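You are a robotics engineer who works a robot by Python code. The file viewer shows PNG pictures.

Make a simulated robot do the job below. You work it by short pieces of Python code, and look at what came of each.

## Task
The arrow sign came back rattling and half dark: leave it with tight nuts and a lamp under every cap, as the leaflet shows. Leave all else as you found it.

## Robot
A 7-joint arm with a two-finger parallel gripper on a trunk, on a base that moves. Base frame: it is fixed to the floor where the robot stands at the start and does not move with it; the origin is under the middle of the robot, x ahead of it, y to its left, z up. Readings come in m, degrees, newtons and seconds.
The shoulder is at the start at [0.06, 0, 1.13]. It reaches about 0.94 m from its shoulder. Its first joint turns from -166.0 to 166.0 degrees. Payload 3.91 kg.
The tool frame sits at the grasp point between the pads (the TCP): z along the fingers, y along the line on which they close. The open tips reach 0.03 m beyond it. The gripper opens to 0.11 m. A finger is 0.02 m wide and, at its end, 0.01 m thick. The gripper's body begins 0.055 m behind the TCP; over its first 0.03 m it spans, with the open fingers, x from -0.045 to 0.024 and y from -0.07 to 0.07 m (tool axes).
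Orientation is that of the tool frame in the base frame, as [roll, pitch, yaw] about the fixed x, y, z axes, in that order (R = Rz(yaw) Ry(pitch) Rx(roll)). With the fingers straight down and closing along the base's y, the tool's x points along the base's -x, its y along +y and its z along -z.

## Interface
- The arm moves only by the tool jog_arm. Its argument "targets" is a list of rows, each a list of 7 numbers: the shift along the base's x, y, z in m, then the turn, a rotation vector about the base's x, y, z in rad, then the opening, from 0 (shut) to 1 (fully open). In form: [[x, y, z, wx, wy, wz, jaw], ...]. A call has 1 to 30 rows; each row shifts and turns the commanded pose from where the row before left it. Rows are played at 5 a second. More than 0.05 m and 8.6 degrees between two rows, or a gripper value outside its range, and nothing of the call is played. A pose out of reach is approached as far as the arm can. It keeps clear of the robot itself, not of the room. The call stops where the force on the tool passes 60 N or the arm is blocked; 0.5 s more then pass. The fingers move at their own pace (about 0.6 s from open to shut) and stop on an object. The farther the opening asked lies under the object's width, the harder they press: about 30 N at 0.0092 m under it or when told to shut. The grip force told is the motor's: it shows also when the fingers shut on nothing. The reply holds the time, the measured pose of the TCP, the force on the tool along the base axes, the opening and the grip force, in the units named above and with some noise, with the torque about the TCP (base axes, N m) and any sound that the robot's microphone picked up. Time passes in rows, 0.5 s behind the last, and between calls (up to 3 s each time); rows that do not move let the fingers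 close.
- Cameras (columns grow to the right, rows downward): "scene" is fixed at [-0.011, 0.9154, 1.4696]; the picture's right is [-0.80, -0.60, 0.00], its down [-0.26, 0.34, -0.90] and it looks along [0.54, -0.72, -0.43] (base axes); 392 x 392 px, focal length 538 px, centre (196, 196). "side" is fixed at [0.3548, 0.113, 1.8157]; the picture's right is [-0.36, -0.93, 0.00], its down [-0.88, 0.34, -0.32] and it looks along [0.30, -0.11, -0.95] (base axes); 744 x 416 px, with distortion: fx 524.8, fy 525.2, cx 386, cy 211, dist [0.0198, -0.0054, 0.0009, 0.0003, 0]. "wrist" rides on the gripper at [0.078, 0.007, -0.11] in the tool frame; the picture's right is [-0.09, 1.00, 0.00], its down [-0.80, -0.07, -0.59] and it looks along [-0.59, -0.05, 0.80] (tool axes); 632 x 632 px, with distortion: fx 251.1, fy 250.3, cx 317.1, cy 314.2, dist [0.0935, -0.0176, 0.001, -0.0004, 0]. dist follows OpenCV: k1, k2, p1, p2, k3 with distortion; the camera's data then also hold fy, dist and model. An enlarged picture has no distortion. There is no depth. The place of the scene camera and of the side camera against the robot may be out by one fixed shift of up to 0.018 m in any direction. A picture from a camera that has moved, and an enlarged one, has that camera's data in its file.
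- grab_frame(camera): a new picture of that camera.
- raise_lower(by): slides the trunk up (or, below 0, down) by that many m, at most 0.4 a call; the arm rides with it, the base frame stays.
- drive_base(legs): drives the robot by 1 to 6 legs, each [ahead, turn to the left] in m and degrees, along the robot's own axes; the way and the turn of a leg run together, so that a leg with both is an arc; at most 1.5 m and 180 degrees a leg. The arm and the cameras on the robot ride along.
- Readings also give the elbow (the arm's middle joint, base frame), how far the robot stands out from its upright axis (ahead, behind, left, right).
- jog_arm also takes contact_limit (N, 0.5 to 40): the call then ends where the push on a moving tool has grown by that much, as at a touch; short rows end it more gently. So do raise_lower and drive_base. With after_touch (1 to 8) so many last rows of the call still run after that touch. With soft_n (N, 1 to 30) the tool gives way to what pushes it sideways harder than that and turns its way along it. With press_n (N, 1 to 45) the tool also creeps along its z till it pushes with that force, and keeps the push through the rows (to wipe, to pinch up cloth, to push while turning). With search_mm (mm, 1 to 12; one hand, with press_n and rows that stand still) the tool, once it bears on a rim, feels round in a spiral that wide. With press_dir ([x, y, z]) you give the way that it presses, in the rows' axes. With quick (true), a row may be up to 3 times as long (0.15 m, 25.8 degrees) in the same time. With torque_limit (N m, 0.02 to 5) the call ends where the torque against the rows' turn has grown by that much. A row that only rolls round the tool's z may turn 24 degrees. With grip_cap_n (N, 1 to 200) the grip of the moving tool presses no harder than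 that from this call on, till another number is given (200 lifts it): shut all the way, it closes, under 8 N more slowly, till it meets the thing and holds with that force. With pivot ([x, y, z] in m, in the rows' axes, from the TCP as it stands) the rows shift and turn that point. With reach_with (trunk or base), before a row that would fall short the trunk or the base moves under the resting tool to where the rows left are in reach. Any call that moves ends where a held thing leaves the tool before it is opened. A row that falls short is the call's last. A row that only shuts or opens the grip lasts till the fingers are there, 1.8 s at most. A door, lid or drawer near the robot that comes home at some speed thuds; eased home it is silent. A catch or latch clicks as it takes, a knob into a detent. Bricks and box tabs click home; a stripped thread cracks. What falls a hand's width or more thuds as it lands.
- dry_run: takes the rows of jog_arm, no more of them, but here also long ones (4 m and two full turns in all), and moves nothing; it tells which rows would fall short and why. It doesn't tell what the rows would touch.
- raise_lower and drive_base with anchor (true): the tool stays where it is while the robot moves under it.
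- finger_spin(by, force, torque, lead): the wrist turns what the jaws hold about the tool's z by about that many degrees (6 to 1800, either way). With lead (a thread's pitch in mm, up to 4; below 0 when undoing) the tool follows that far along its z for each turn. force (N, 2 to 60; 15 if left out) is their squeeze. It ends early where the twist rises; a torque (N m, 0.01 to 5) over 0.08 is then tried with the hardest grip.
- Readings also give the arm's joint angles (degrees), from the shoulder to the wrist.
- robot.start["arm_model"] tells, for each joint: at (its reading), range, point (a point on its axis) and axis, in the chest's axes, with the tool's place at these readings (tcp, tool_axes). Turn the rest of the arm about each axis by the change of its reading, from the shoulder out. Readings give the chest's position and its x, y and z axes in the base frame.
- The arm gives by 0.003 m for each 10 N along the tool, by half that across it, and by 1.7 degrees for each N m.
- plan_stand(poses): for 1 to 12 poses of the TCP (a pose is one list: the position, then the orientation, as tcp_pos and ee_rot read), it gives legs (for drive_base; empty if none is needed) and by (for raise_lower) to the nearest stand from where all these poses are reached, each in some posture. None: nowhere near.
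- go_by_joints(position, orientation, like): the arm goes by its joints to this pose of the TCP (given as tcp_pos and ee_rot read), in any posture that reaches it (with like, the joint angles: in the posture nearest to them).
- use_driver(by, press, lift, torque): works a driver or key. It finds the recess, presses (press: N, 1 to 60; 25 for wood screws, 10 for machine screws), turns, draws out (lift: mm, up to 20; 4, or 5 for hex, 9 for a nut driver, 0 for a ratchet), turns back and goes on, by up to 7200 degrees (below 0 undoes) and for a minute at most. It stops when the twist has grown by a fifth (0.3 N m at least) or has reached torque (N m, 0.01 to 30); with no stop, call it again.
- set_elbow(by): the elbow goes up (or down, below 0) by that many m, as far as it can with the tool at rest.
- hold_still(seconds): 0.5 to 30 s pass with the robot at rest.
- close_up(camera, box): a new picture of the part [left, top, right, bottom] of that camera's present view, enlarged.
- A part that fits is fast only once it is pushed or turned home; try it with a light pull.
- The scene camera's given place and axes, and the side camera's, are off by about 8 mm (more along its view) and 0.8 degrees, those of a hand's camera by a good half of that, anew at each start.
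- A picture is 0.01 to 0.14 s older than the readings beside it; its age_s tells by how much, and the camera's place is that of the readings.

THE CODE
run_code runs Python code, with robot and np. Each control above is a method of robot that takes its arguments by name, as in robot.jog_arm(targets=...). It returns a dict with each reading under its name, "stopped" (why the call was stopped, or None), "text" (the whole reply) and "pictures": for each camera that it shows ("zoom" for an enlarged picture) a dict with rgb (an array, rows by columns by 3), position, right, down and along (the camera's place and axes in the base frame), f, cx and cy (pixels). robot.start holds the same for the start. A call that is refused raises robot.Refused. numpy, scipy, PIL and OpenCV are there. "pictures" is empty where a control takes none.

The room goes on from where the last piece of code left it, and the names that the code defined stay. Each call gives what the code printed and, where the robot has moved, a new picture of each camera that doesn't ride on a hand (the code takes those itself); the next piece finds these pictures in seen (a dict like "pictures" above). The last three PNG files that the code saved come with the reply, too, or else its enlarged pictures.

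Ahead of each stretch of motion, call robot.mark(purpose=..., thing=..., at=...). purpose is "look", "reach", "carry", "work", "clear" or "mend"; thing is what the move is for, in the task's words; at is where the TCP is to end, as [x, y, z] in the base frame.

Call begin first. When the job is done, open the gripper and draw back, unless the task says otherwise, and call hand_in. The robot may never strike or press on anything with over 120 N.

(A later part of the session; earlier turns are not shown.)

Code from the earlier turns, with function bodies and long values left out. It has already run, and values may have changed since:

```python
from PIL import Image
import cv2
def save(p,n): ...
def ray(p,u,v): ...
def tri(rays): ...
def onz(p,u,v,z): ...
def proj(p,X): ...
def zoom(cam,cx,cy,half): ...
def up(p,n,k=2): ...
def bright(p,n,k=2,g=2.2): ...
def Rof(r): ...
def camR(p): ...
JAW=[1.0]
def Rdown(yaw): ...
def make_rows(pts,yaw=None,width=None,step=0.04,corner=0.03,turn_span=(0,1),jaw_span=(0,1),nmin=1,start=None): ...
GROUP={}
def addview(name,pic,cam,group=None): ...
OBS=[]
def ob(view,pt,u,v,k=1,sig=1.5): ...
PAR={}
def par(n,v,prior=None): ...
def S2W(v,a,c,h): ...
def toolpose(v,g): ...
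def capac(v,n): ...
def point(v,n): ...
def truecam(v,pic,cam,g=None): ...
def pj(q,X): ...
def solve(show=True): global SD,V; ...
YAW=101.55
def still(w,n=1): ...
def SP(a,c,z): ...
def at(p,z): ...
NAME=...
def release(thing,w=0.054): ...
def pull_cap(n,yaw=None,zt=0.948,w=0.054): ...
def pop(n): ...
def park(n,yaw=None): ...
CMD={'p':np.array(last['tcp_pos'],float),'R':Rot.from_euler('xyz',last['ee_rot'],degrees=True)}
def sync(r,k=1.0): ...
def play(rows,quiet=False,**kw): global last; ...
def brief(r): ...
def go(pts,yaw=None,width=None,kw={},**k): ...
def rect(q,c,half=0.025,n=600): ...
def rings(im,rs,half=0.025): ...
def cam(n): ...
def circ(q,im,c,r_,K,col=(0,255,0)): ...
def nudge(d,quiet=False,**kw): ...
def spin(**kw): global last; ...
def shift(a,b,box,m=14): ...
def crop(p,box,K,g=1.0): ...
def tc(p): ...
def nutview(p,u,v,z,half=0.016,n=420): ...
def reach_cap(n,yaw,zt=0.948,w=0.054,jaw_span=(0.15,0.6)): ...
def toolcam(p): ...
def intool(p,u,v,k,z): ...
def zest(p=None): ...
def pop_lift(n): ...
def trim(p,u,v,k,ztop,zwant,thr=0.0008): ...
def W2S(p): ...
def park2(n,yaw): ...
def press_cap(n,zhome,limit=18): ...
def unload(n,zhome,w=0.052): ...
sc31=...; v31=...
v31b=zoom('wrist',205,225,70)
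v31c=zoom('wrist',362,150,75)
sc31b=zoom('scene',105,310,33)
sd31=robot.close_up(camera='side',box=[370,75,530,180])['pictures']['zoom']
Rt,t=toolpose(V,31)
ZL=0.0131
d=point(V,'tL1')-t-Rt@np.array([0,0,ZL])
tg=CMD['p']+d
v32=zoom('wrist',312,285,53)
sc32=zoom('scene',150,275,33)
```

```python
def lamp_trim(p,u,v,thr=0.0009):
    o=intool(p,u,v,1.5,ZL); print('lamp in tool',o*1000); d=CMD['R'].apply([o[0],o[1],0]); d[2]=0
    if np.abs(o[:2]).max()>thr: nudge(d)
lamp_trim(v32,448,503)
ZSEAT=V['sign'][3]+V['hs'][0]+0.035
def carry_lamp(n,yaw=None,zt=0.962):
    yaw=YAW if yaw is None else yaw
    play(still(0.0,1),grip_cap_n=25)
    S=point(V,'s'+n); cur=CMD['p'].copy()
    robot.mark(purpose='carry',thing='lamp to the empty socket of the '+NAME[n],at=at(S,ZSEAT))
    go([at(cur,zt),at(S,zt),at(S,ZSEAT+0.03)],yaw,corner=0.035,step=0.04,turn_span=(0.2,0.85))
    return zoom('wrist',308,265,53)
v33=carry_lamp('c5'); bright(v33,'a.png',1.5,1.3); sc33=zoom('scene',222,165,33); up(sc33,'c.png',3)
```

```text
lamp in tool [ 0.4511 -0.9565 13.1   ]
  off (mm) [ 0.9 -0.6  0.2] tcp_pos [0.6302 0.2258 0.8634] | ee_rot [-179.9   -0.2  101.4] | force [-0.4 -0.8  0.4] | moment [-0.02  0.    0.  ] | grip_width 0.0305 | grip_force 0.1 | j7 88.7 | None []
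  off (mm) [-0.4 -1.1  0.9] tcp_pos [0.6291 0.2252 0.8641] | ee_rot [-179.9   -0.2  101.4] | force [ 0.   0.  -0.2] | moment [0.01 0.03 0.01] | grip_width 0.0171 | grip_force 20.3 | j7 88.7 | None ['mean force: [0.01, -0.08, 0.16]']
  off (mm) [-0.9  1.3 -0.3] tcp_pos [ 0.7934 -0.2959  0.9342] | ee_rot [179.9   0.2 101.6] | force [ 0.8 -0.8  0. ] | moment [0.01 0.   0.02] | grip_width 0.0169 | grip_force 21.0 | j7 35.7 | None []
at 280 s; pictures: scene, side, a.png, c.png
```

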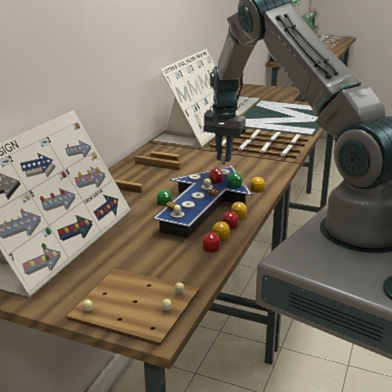

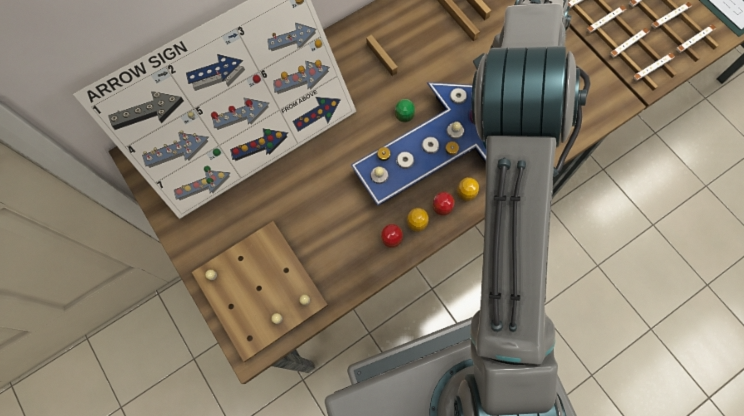

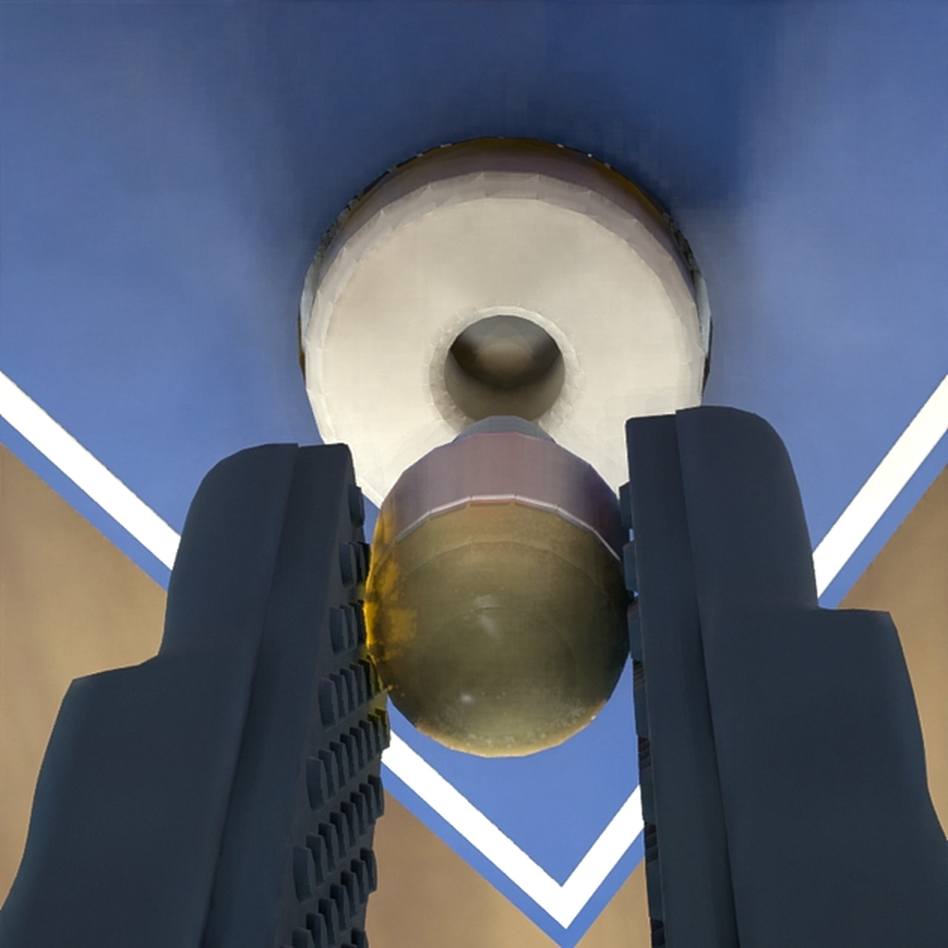

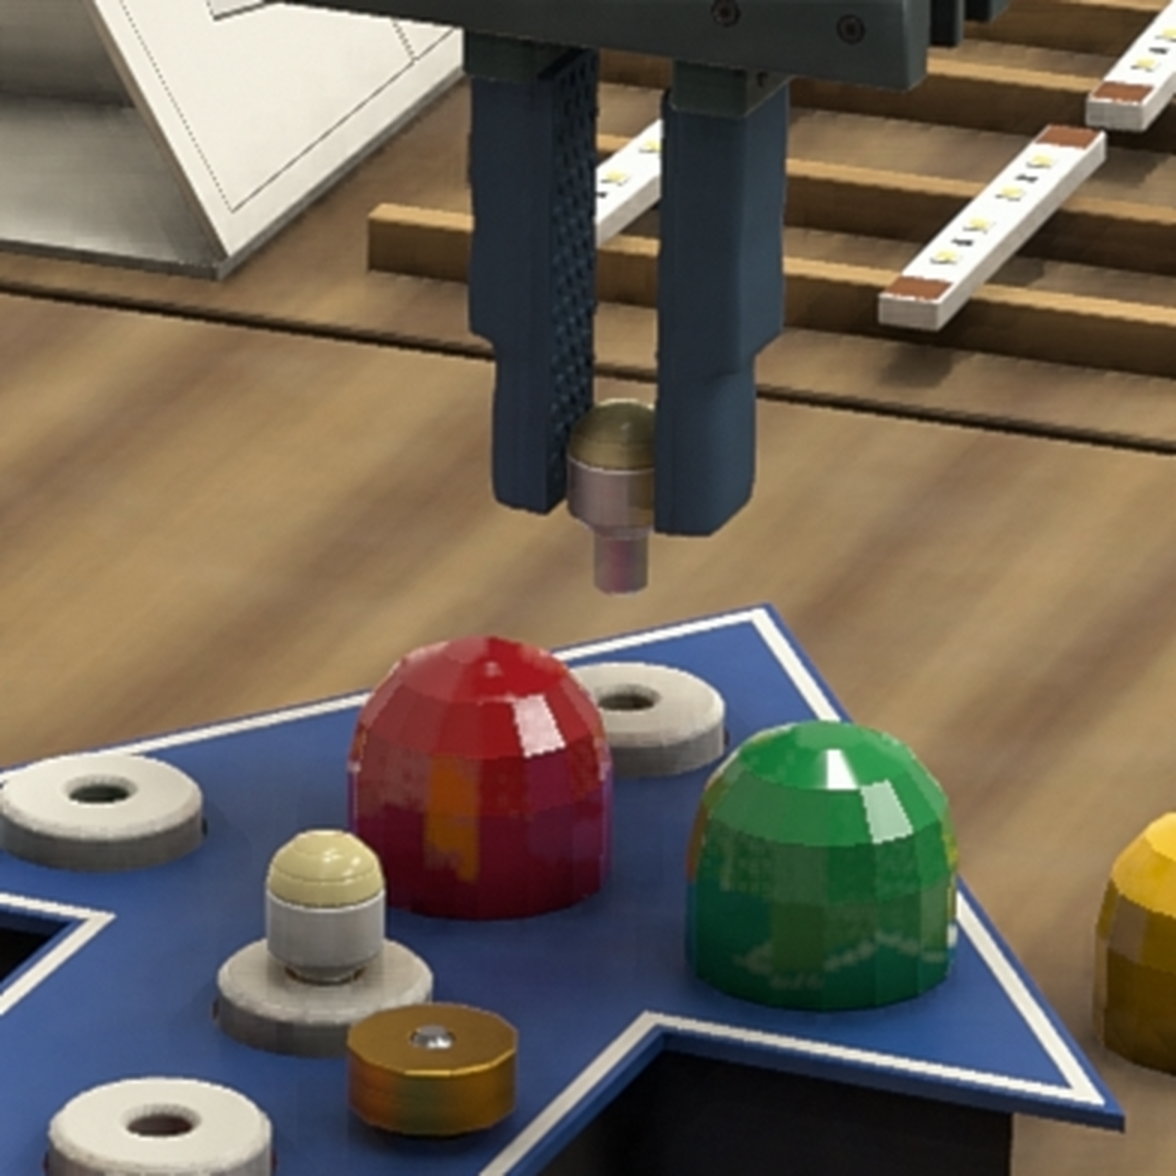

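```python
from scipy.ndimage import map_coordinates, gaussian_filter
from scipy.optimize import minimize
def edgefit(p,rings_,x0,free=(0,1,2),span=0.002,sig=1.2):
    # rings_: (radius,dz,a0,a1) in the tool frame, angle 0 toward the camera
    q=toolcam(p); g=gaussian_filter(np.log(p['rgb'].astype(float)+8),(sig,sig,0))
    gy,gx=np.gradient(g,axis=(0,1))
    def score(c):
        tot=0
        for r_,dz,a0,a1 in rings_:
            a=np.radians(np.linspace(a0,a1,60)); e=np.stack([np.cos(a),np.sin(a),0*a],1)
            uv=pj(q,c+[0,0,dz]+r_*e); n=pj(q,c+[0,0,dz]+(r_+1e-4)*e)-uv; n/=np.linalg.norm(n,axis=1)[:,None]
            s_=0
            for ch in range(3):
                s_=s_+(map_coordinates(gx[...,ch],uv.T[::-1],order=1)*n[:,0]+map_coordinates(gy[...,ch],uv.T[::-1],order=1)*n[:,1])**2
            tot+=np.mean(s_**.25)
        return tot
    x0=np.array(x0,float); G=np.linspace(-span,span,17); best=max(((score(x0+[a,b,0]),a,b) for a in G for b in G))
    x1=x0+[best[1],best[2],0]; fr=list(free)
    def f(v):
        c=x1.copy(); c[fr]+=v*1e-3; return -score(c)
    o=minimize(f,np.zeros(len(fr)),method='Nelder-Mead',options=dict(initial_simplex=np.vstack([np.zeros(len(fr)),np.eye(len(fr))*.3]),xatol=.01))
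    x1[fr]+=o.x*1e-3; return x1
def overlay(p,circles,name,K=2,g=1.6):
    q=toolcam(p); im=cv2.resize(np.clip(255*(p['rgb']/255.)**(1/g),0,255).astype(np.uint8),None,fx=K,fy=K,interpolation=cv2.INTER_CUBIC)
    for c,r_,col in circles: circ(q,im,c,r_,K,col)
    Image.fromarray(im).save(name)
z,zs=zest(v33); zs_=z-(V['sign'][3]+V['hs'][0]); print(zs,zs_)
so=intool(v33,505.5,374,1.5,zs_); print('socket',so*1000)
so2=edgefit(v33,[(.0147,0,-100,100),(.0061,0,-130,130)],so,free=(0,1),span=.001); print(so2*1000)
la=edgefit(v33,[(.009,0,-55,55),(.009,-.0108,-60,60)],[0,0,.031],free=(0,1)); print('lamp base',la*1000)
la0=edgefit(v32,[(.009,0,-55,55),(.009,-.0108,-60,60)],[0,0,.031],free=(0,1)); print('lamp base before',la0*1000)
overlay(v33,[(so2,.0147,(0,255,0)),(so2,.0061,(0,255,0)),(la,.009,(255,0,0)),(la-[0,0,.0108],.009,(255,0,0)),(la+[0,0,.0126],.0044,(255,0,255))],'a.png')
```

```text
[0.9344 0.9342 0.9344] 0.06485827863246796
socket [-1.1744 -0.0722 64.8583]
[-2.1794 -0.6653 64.8583]
lamp base [ 0.1052  0.0266 31.    ]
lamp base before [-0.1671 -1.0799 31.    ]
at 280 s; pictures: a.png
```

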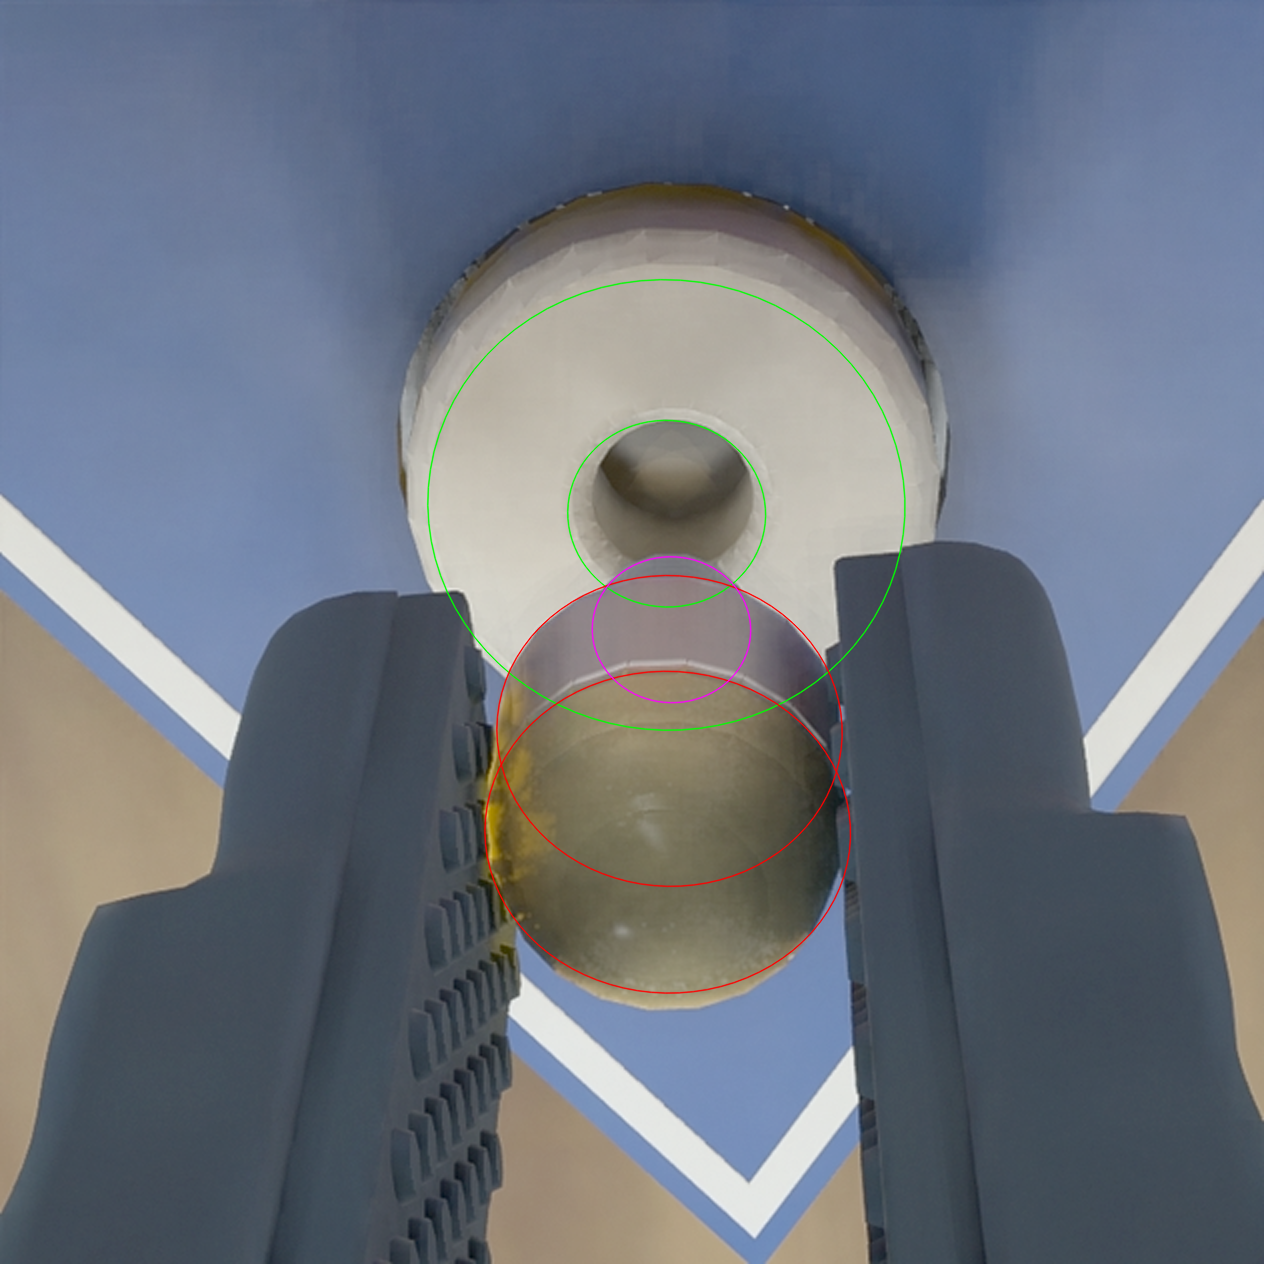

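```python
for r1 in (.0165,.0168,.017): print(r1,edgefit(v33,[(r1,.0068,-85,85)],so,free=(0,1),span=.003)*1000)
def insert_lamp(so,la,limit=16):
    Rm=CMD['R'].as_matrix(); d=Rm@(np.array(so)-np.array(la)-[0,0,0.004]); print('to go',d*1000)
    p0=CMD['p'].copy(); home=p0+d
    go([home+[0,0,0.0115]],step=0.012)
    robot.mark(purpose='work',thing='lamp: push it home',at=list(map(float,home)))
    p1=CMD['p'].copy()
    r=play([[0,0,-0.00275,0,0,0,JAW[0]]]*6,contact_limit=limit)
    if r['stopped'] is None: CMD['p']=p1+[0,0,-0.0165]
    return r,p1[2]-0.0115
r,zh=insert_lamp(so,la)
v34=zoom('wrist',312,285,53); bright(v34,'a.png',1.5,1.5); sc34=zoom('scene',222,170,33); up(sc34,'c.png',3); print(zh,CMD['p'])
```

```text
0.0165 [-0.5421  0.1874 64.8583]
0.0168 [-0.767  -0.4828 64.8583]
0.017 [-3.7283 -0.4789 64.8583]
to go [  0.174   -1.2917 -29.8574]
  off (mm) [-0.7 -0.1 -0.7] tcp_pos [ 0.7936 -0.2983  0.9154] | ee_rot [179.9   0.2 101.6] | force [-1.3  0.2 -0.3] | moment [ 0.01 -0.01  0.  ] | grip_width 0.0169 | grip_force 21.0 | j7 35.3 | None []
  off (mm) [ 0.1 -1.4  3.6] tcp_pos [ 0.7943 -0.2996  0.903 ] | ee_rot [180.    0.1 101.6] | force [-2.7  2.5 10.9] | moment [0.1  0.12 0.01] | grip_width 0.0169 | grip_force 21.7 | j7 35.1 | None ['heard: snap']
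0.9044372320425562 [ 0.7942 -0.2982  0.8994]
at 283 s; pictures: scene, side, a.png, c.png
```

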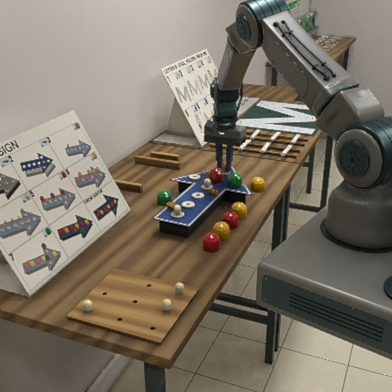

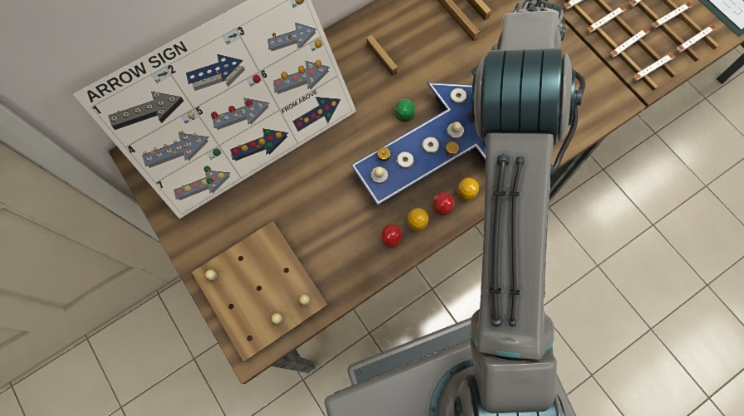

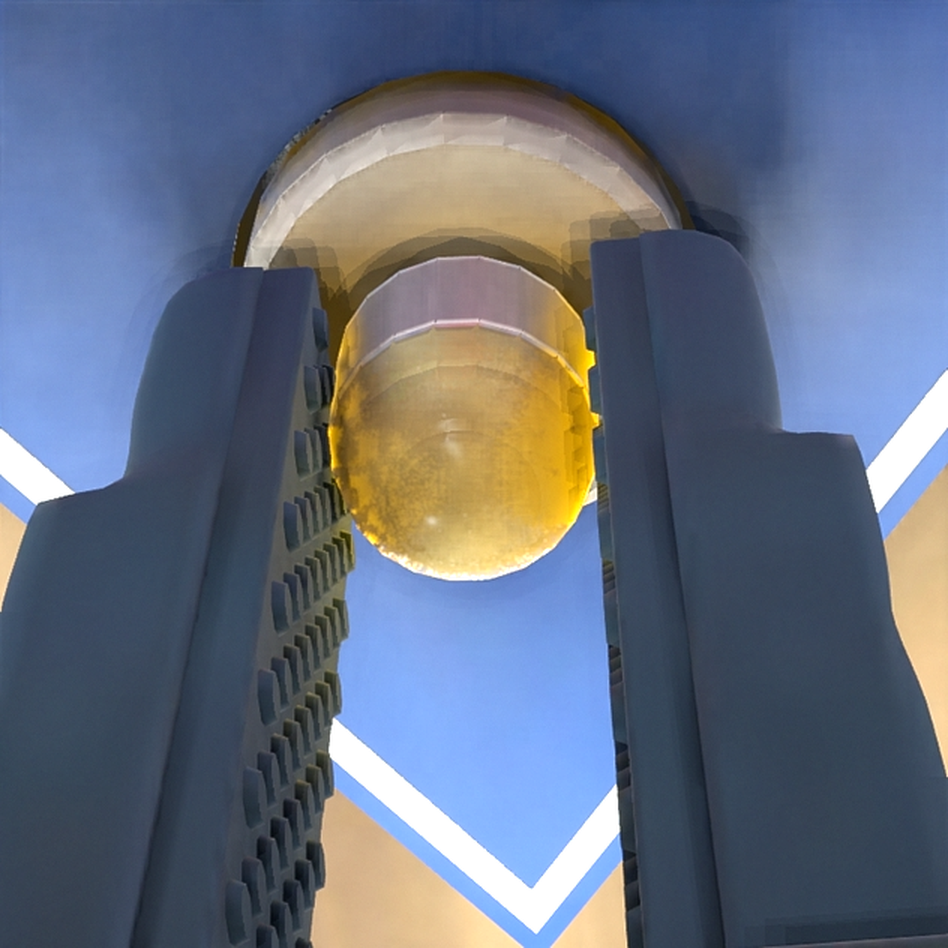

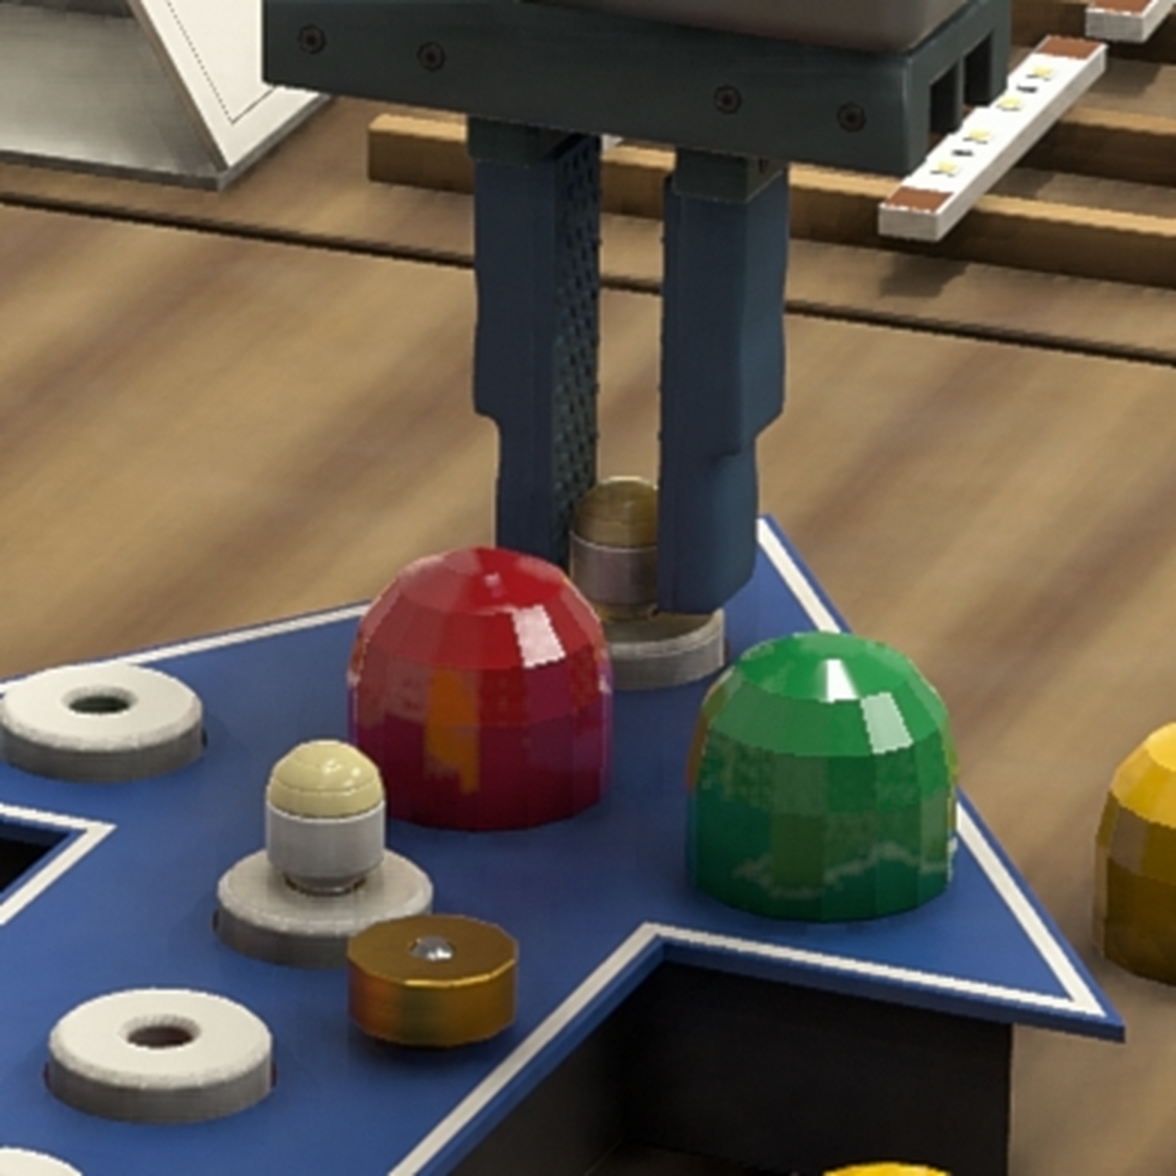

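```python
ZLG=0.8638
def reach_lamp(k,zt=0.955):
    L=point(V,k); cur=CMD['p'].copy()
    robot.mark(purpose='reach',thing='spare lamp',at=at(L,ZLG))
    go([at(cur,zt),at(L,zt-0.01),at(L,ZLG)],YAW,0.03,corner=0.03,step=0.04)
    p=zoom('wrist',312,285,53); la=edgefit(p,[(.009,0,-55,55),(.009,-.0102,-60,60)],[0,0,.031],free=(0,1),span=.003)
    print('lamp base',la*1000,zest(p)); overlay(p,[(la,.009,(255,0,0)),(la-[0,0,.0102],.009,(255,0,0))],'a.png',1.5)
    return p,la
unload('lamp',zh-0.001,0.03)
v35,la=reach_lamp('tL2')
sc=zoom('scene',215,180,33); up(sc,'c.png',3)
```

```text
off (mm) [ 0.9 -2.1  0.3] tcp_pos [ 0.7951 -0.3003  0.9037] | ee_rot [180.    0.1 101.6] | force [1.  0.8 0.3] | moment [-0.01  0.02 -0.01] | grip_width 0.03 | grip_force 0.0 | j7 35.1 | None []
  off (mm) [-0.5 -1.1 -0.1] tcp_pos [0.5607 0.2087 0.8637] | ee_rot [180.    0.1 101.6] | force [ 0.  -0.7  0.4] | moment [-0.01  0.    0.  ] | grip_width 0.03 | grip_force 0.0 | j7 86.2 | None []
lamp base [ 0.3017  1.1939 31.    ] (np.float64(0.8638628193034097), array([0.8638, 0.8637, 0.8641]))
at 288 s; pictures: scene, side, a.png, c.png
```

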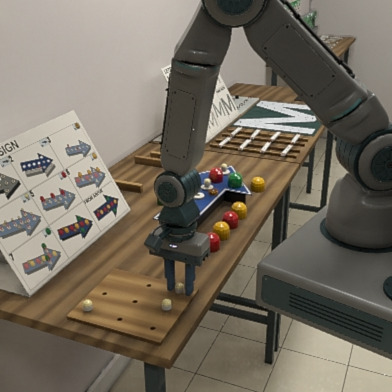

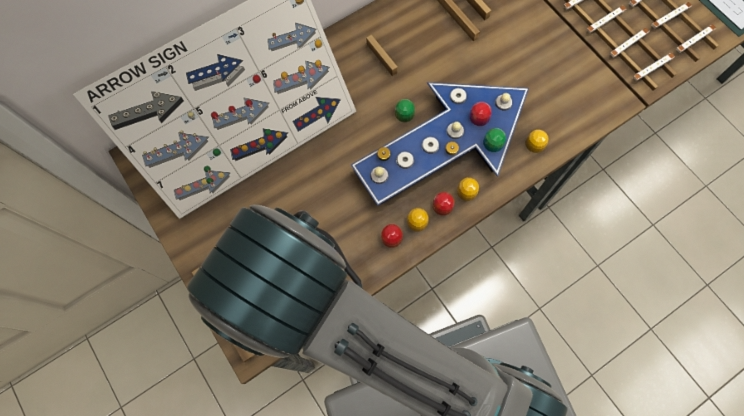

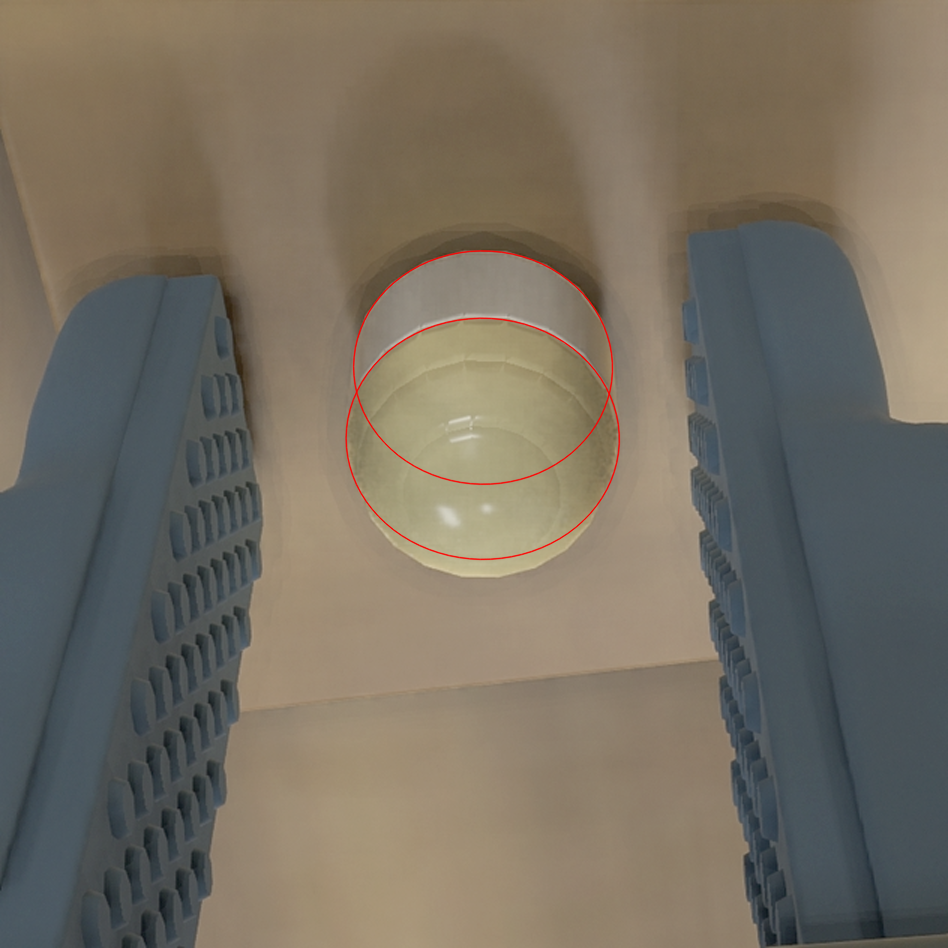

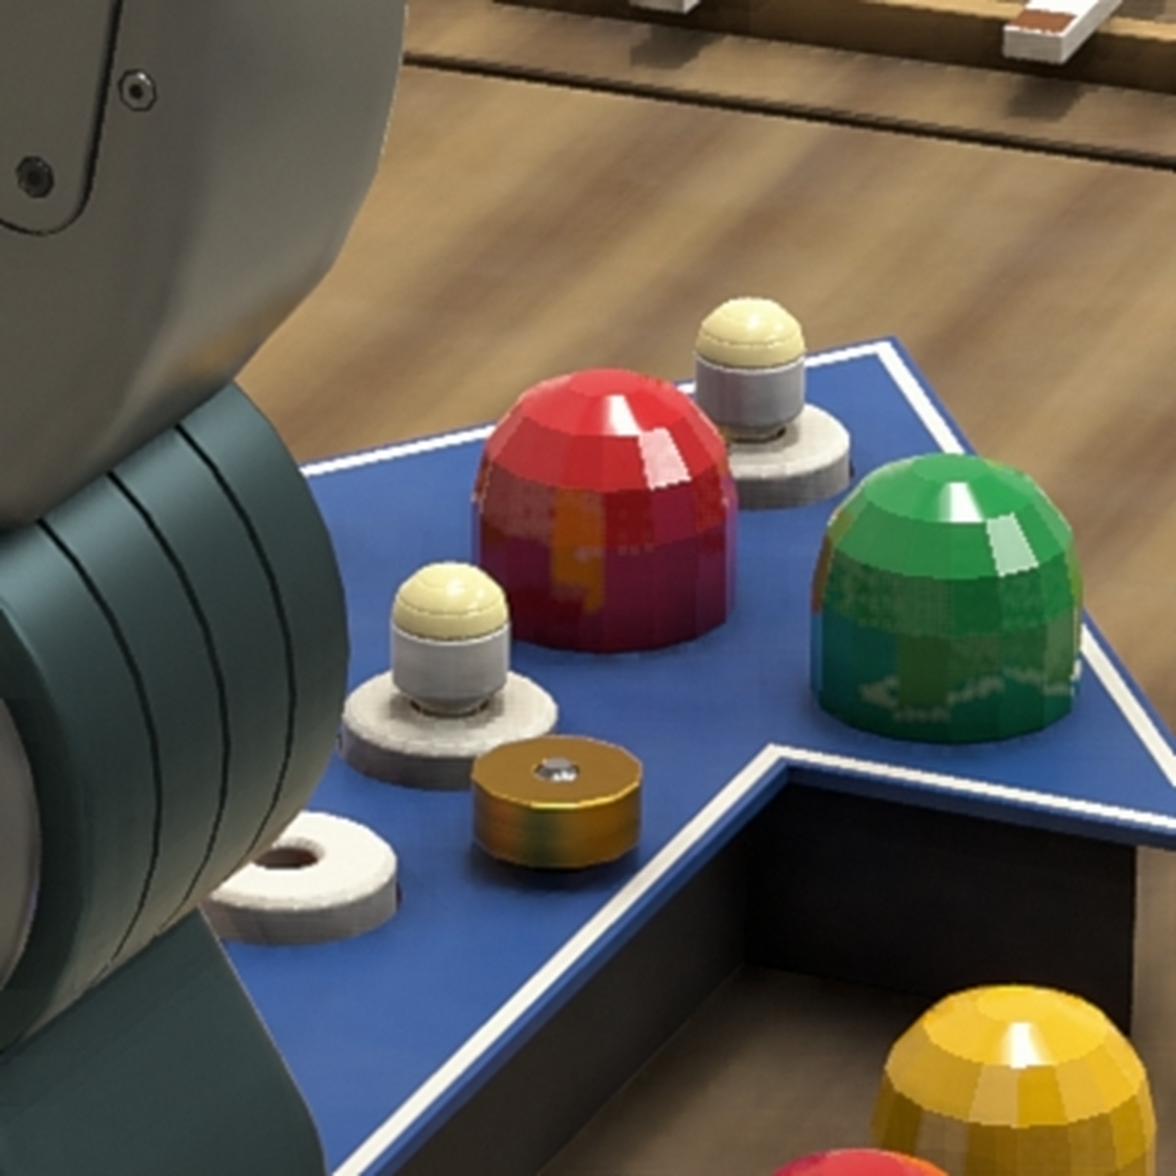

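```python
def take_lamp(la,n,zt=0.96):
    d=CMD['R'].apply([la[0],la[1],0]); d[2]=0
    rows=([[*map(float,d),0,0,0,JAW[0]]] if np.abs(la[:2]).max()>0.0007 else [])+still(0.0,1)
    play(rows,grip_cap_n=25)
    S=point(V,'s'+n); cur=CMD['p'].copy()
    robot.mark(purpose='carry',thing='lamp to the empty socket of the '+NAME[n],at=at(S,ZSEAT))
    go([at(cur,zt),at(S,zt),at(S,ZSEAT+0.03)],YAW,corner=0.035,step=0.04)
    p=zoom('wrist',308,265,53); z,zs=zest(p); zs_=z-(V['sign'][3]+V['hs'][0])
    la=edgefit(p,[(.009,0,-55,55),(.009,-.0102,-60,60)],[0,0,.031],free=(0,1))
    print(zs,'lamp',la*1000,'socket depth',zs_); bright(p,'a.png',1.5,1.3)
    return p,la,zs_
v36,la,zs_=take_lamp(la,'gF'); sc36=zoom('scene',200,168,33); up(sc36,'c.png',3)
```

```text
off (mm) [-0.6  0.1  0.2] tcp_pos [0.5616 0.2102 0.864 ] | ee_rot [180.    0.1 101.6] | force [-0.8  0.1  0.4] | moment [-0.02  0.03  0.01] | grip_width 0.0169 | grip_force 20.5 | j7 86.3 | None []
  off (mm) [-0.2 -0.4 -0.6] tcp_pos [ 0.8413 -0.2172  0.9339] | ee_rot [179.9   0.1 101.6] | force [0.5 0.2 0. ] | moment [ 0.01 -0.02 -0.01] | grip_width 0.0169 | grip_force 20.9 | j7 43.5 | None []
[0.9344 0.9339 0.9353] lamp [-0.1804 -0.1174 31.    ] socket depth 0.06502411464471136
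at 294 s; pictures: scene, side, a.png, c.png
```

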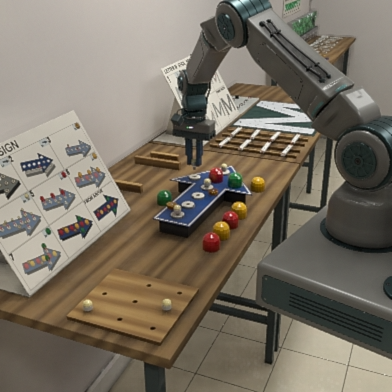

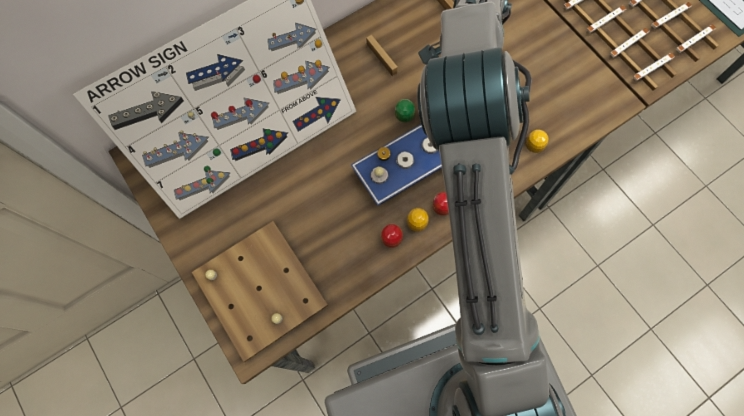

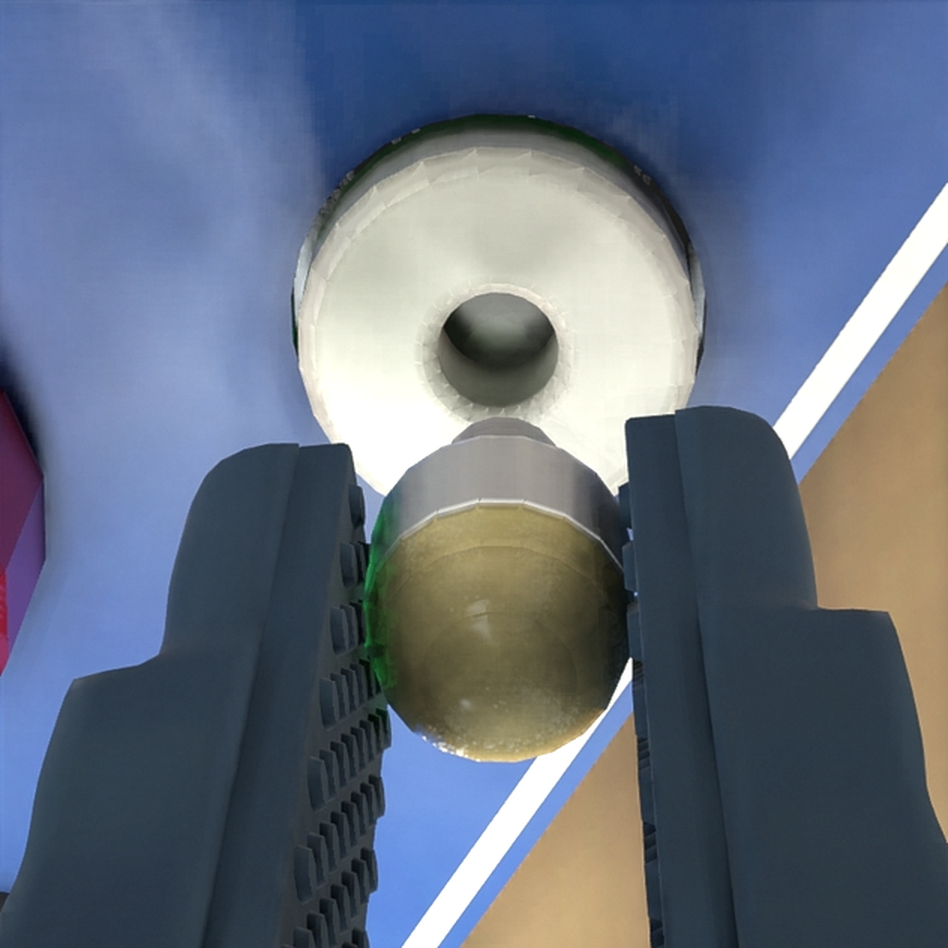

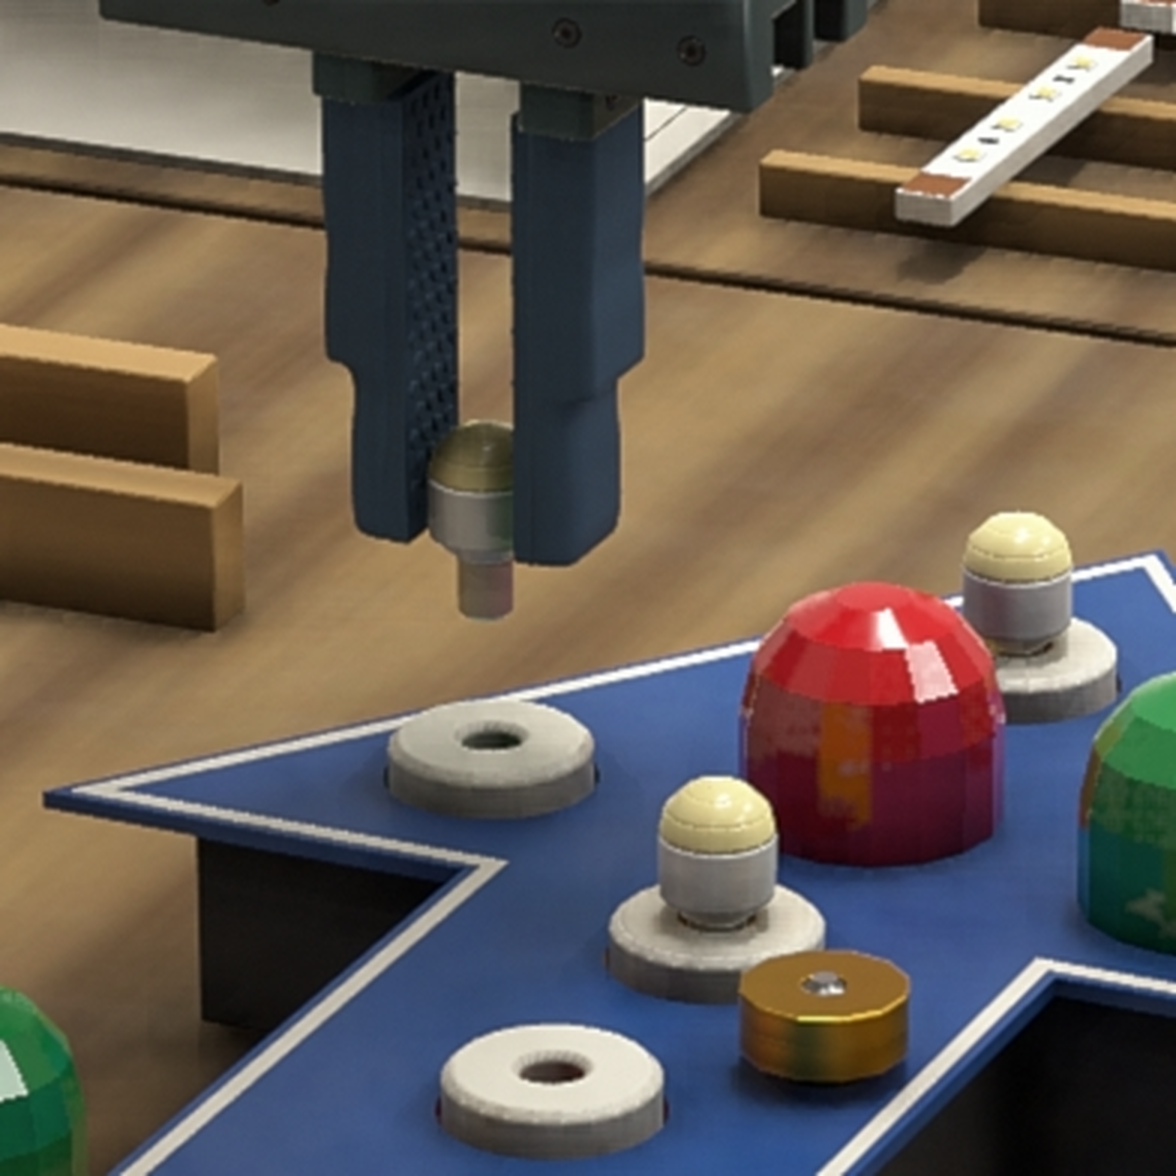

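```python
so=intool(v36,498.5,350,1.5,zs_); print(so*1000)
r,zh=insert_lamp(so,la)
if 'snap' in r['text']:
    unload('lamp',zh-0.001,0.03)
    v37,la=reach_lamp('tL3')
    sc=zoom('scene',205,180,33); up(sc,'c.png',3)
```

```text
[ 0.8655 -0.4366 65.0241]
to go [ -0.51     0.9526 -30.0246]
  off (mm) [-0.1  0.5 -0.4] tcp_pos [ 0.8408 -0.2155  0.9154] | ee_rot [180.    0.1 101.6] | force [ 0.3 -0.3 -0.8] | moment [0.   0.02 0.  ] | grip_width 0.0169 | grip_force 21.0 | j7 43.2 | None []
  off (mm) [-0.  -0.6  3.1] tcp_pos [ 0.8409 -0.2165  0.9024] | ee_rot [180.    0.2 101.6] | force [-3.3 -1.3  9.5] | moment [0.03 0.11 0.02] | grip_width 0.0169 | grip_force 21.0 | j7 43.1 | None ['heard: snap']
  off (mm) [ 0.7 -0.9 -0.7] tcp_pos [ 0.8416 -0.2168  0.9026] | ee_rot [180.    0.2 101.6] | force [ 0.3 -0.1 -0.5] | moment [ 0.03  0.02 -0.01] | grip_width 0.0299 | grip_force 0.0 | j7 43.0 | None []
  off (mm) [-0.7  1.3 -0.7] tcp_pos [0.5459 0.2697 0.8631] | ee_rot [180.    0.3 101.6] | force [ 1.   0.1 -0.7] | moment [0.02 0.   0.  ] | grip_width 0.0299 | grip_force 0.0 | j7 94.9 | None []
lamp base [-2.1473  0.1751 31.    ] (np.float64(0.8630193008564859), array([0.8637, 0.8631, 0.8623]))
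at 302 s; pictures: scene, side, a.png, c.png
```

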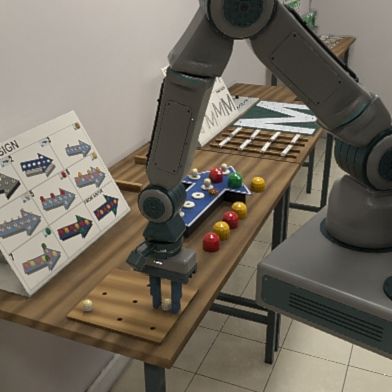

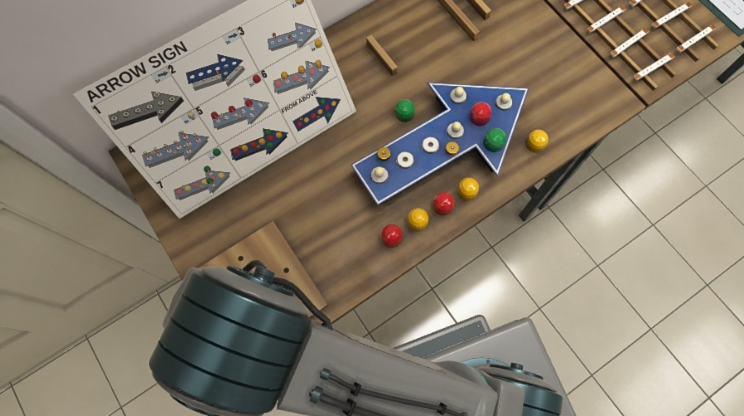

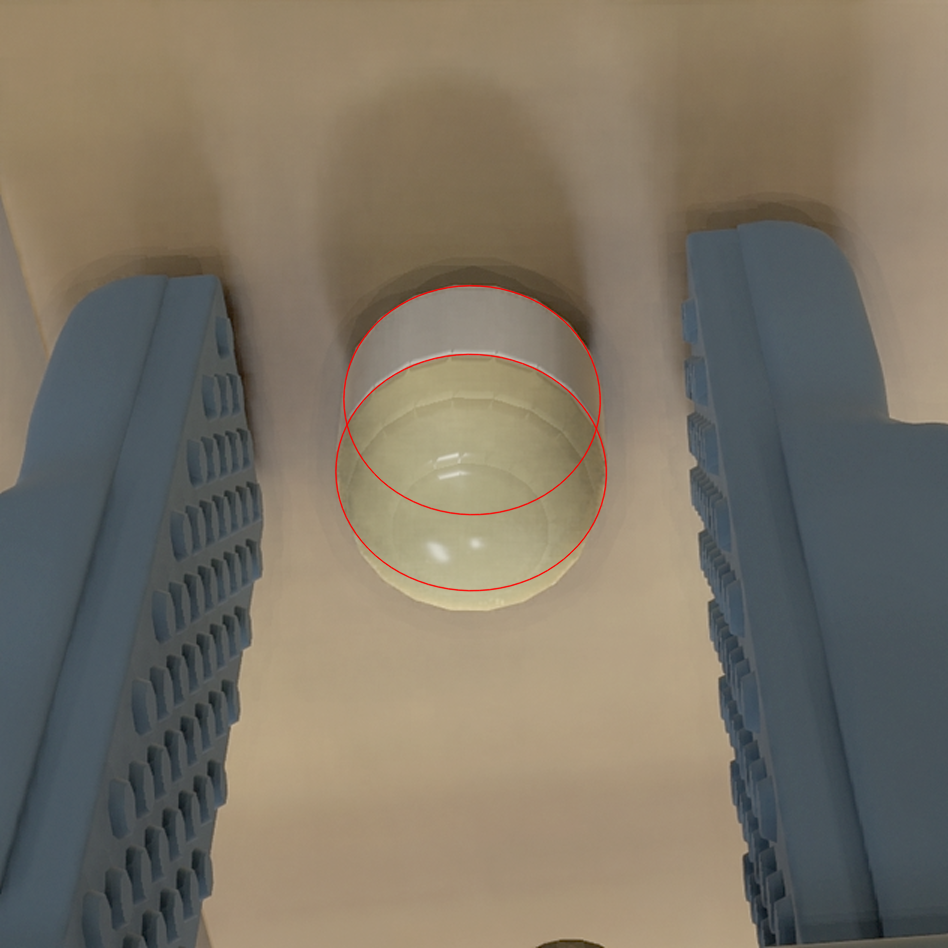

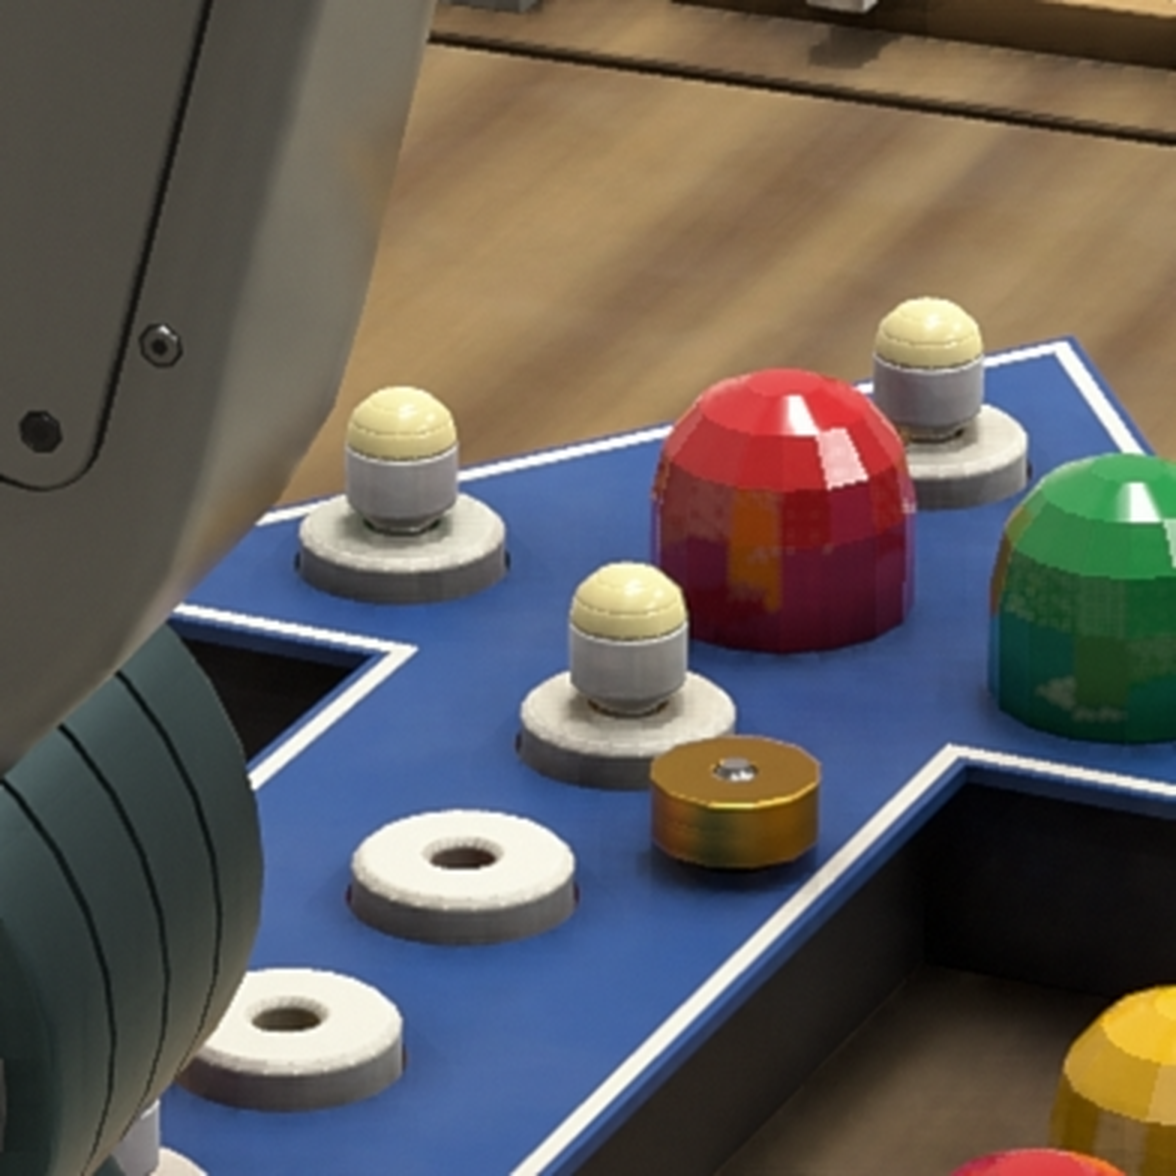

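```python
v38,la,zs_=take_lamp(la,'c2',zt=0.955); sc38=zoom('scene',195,185,33); up(sc38,'c.png',2)
```

```text
off (mm) [ 0.2 -0.8  0. ] tcp_pos [0.5473 0.2658 0.8637] | ee_rot [180.    0.2 101.6] | force [-0.2 -0.6  0. ] | moment [-0.01  0.02  0.  ] | grip_width 0.0168 | grip_force 21.1 | j7 94.5 | None []
  off (mm) [-0.7 -2.   1.8] tcp_pos [ 0.7582 -0.1231  0.9363] | ee_rot [180.    0.2 101.6] | force [ 0.7 -0.5  0. ] | moment [-0.03 -0.01  0.04] | grip_width 0.0168 | grip_force 20.6 | j7 46.0 | None []
[0.9348 0.9363 0.9371] lamp [ 0.914  -0.1375 31.    ] socket depth 0.06660677779598057
at 307 s; pictures: scene, side, a.png, c.png
```

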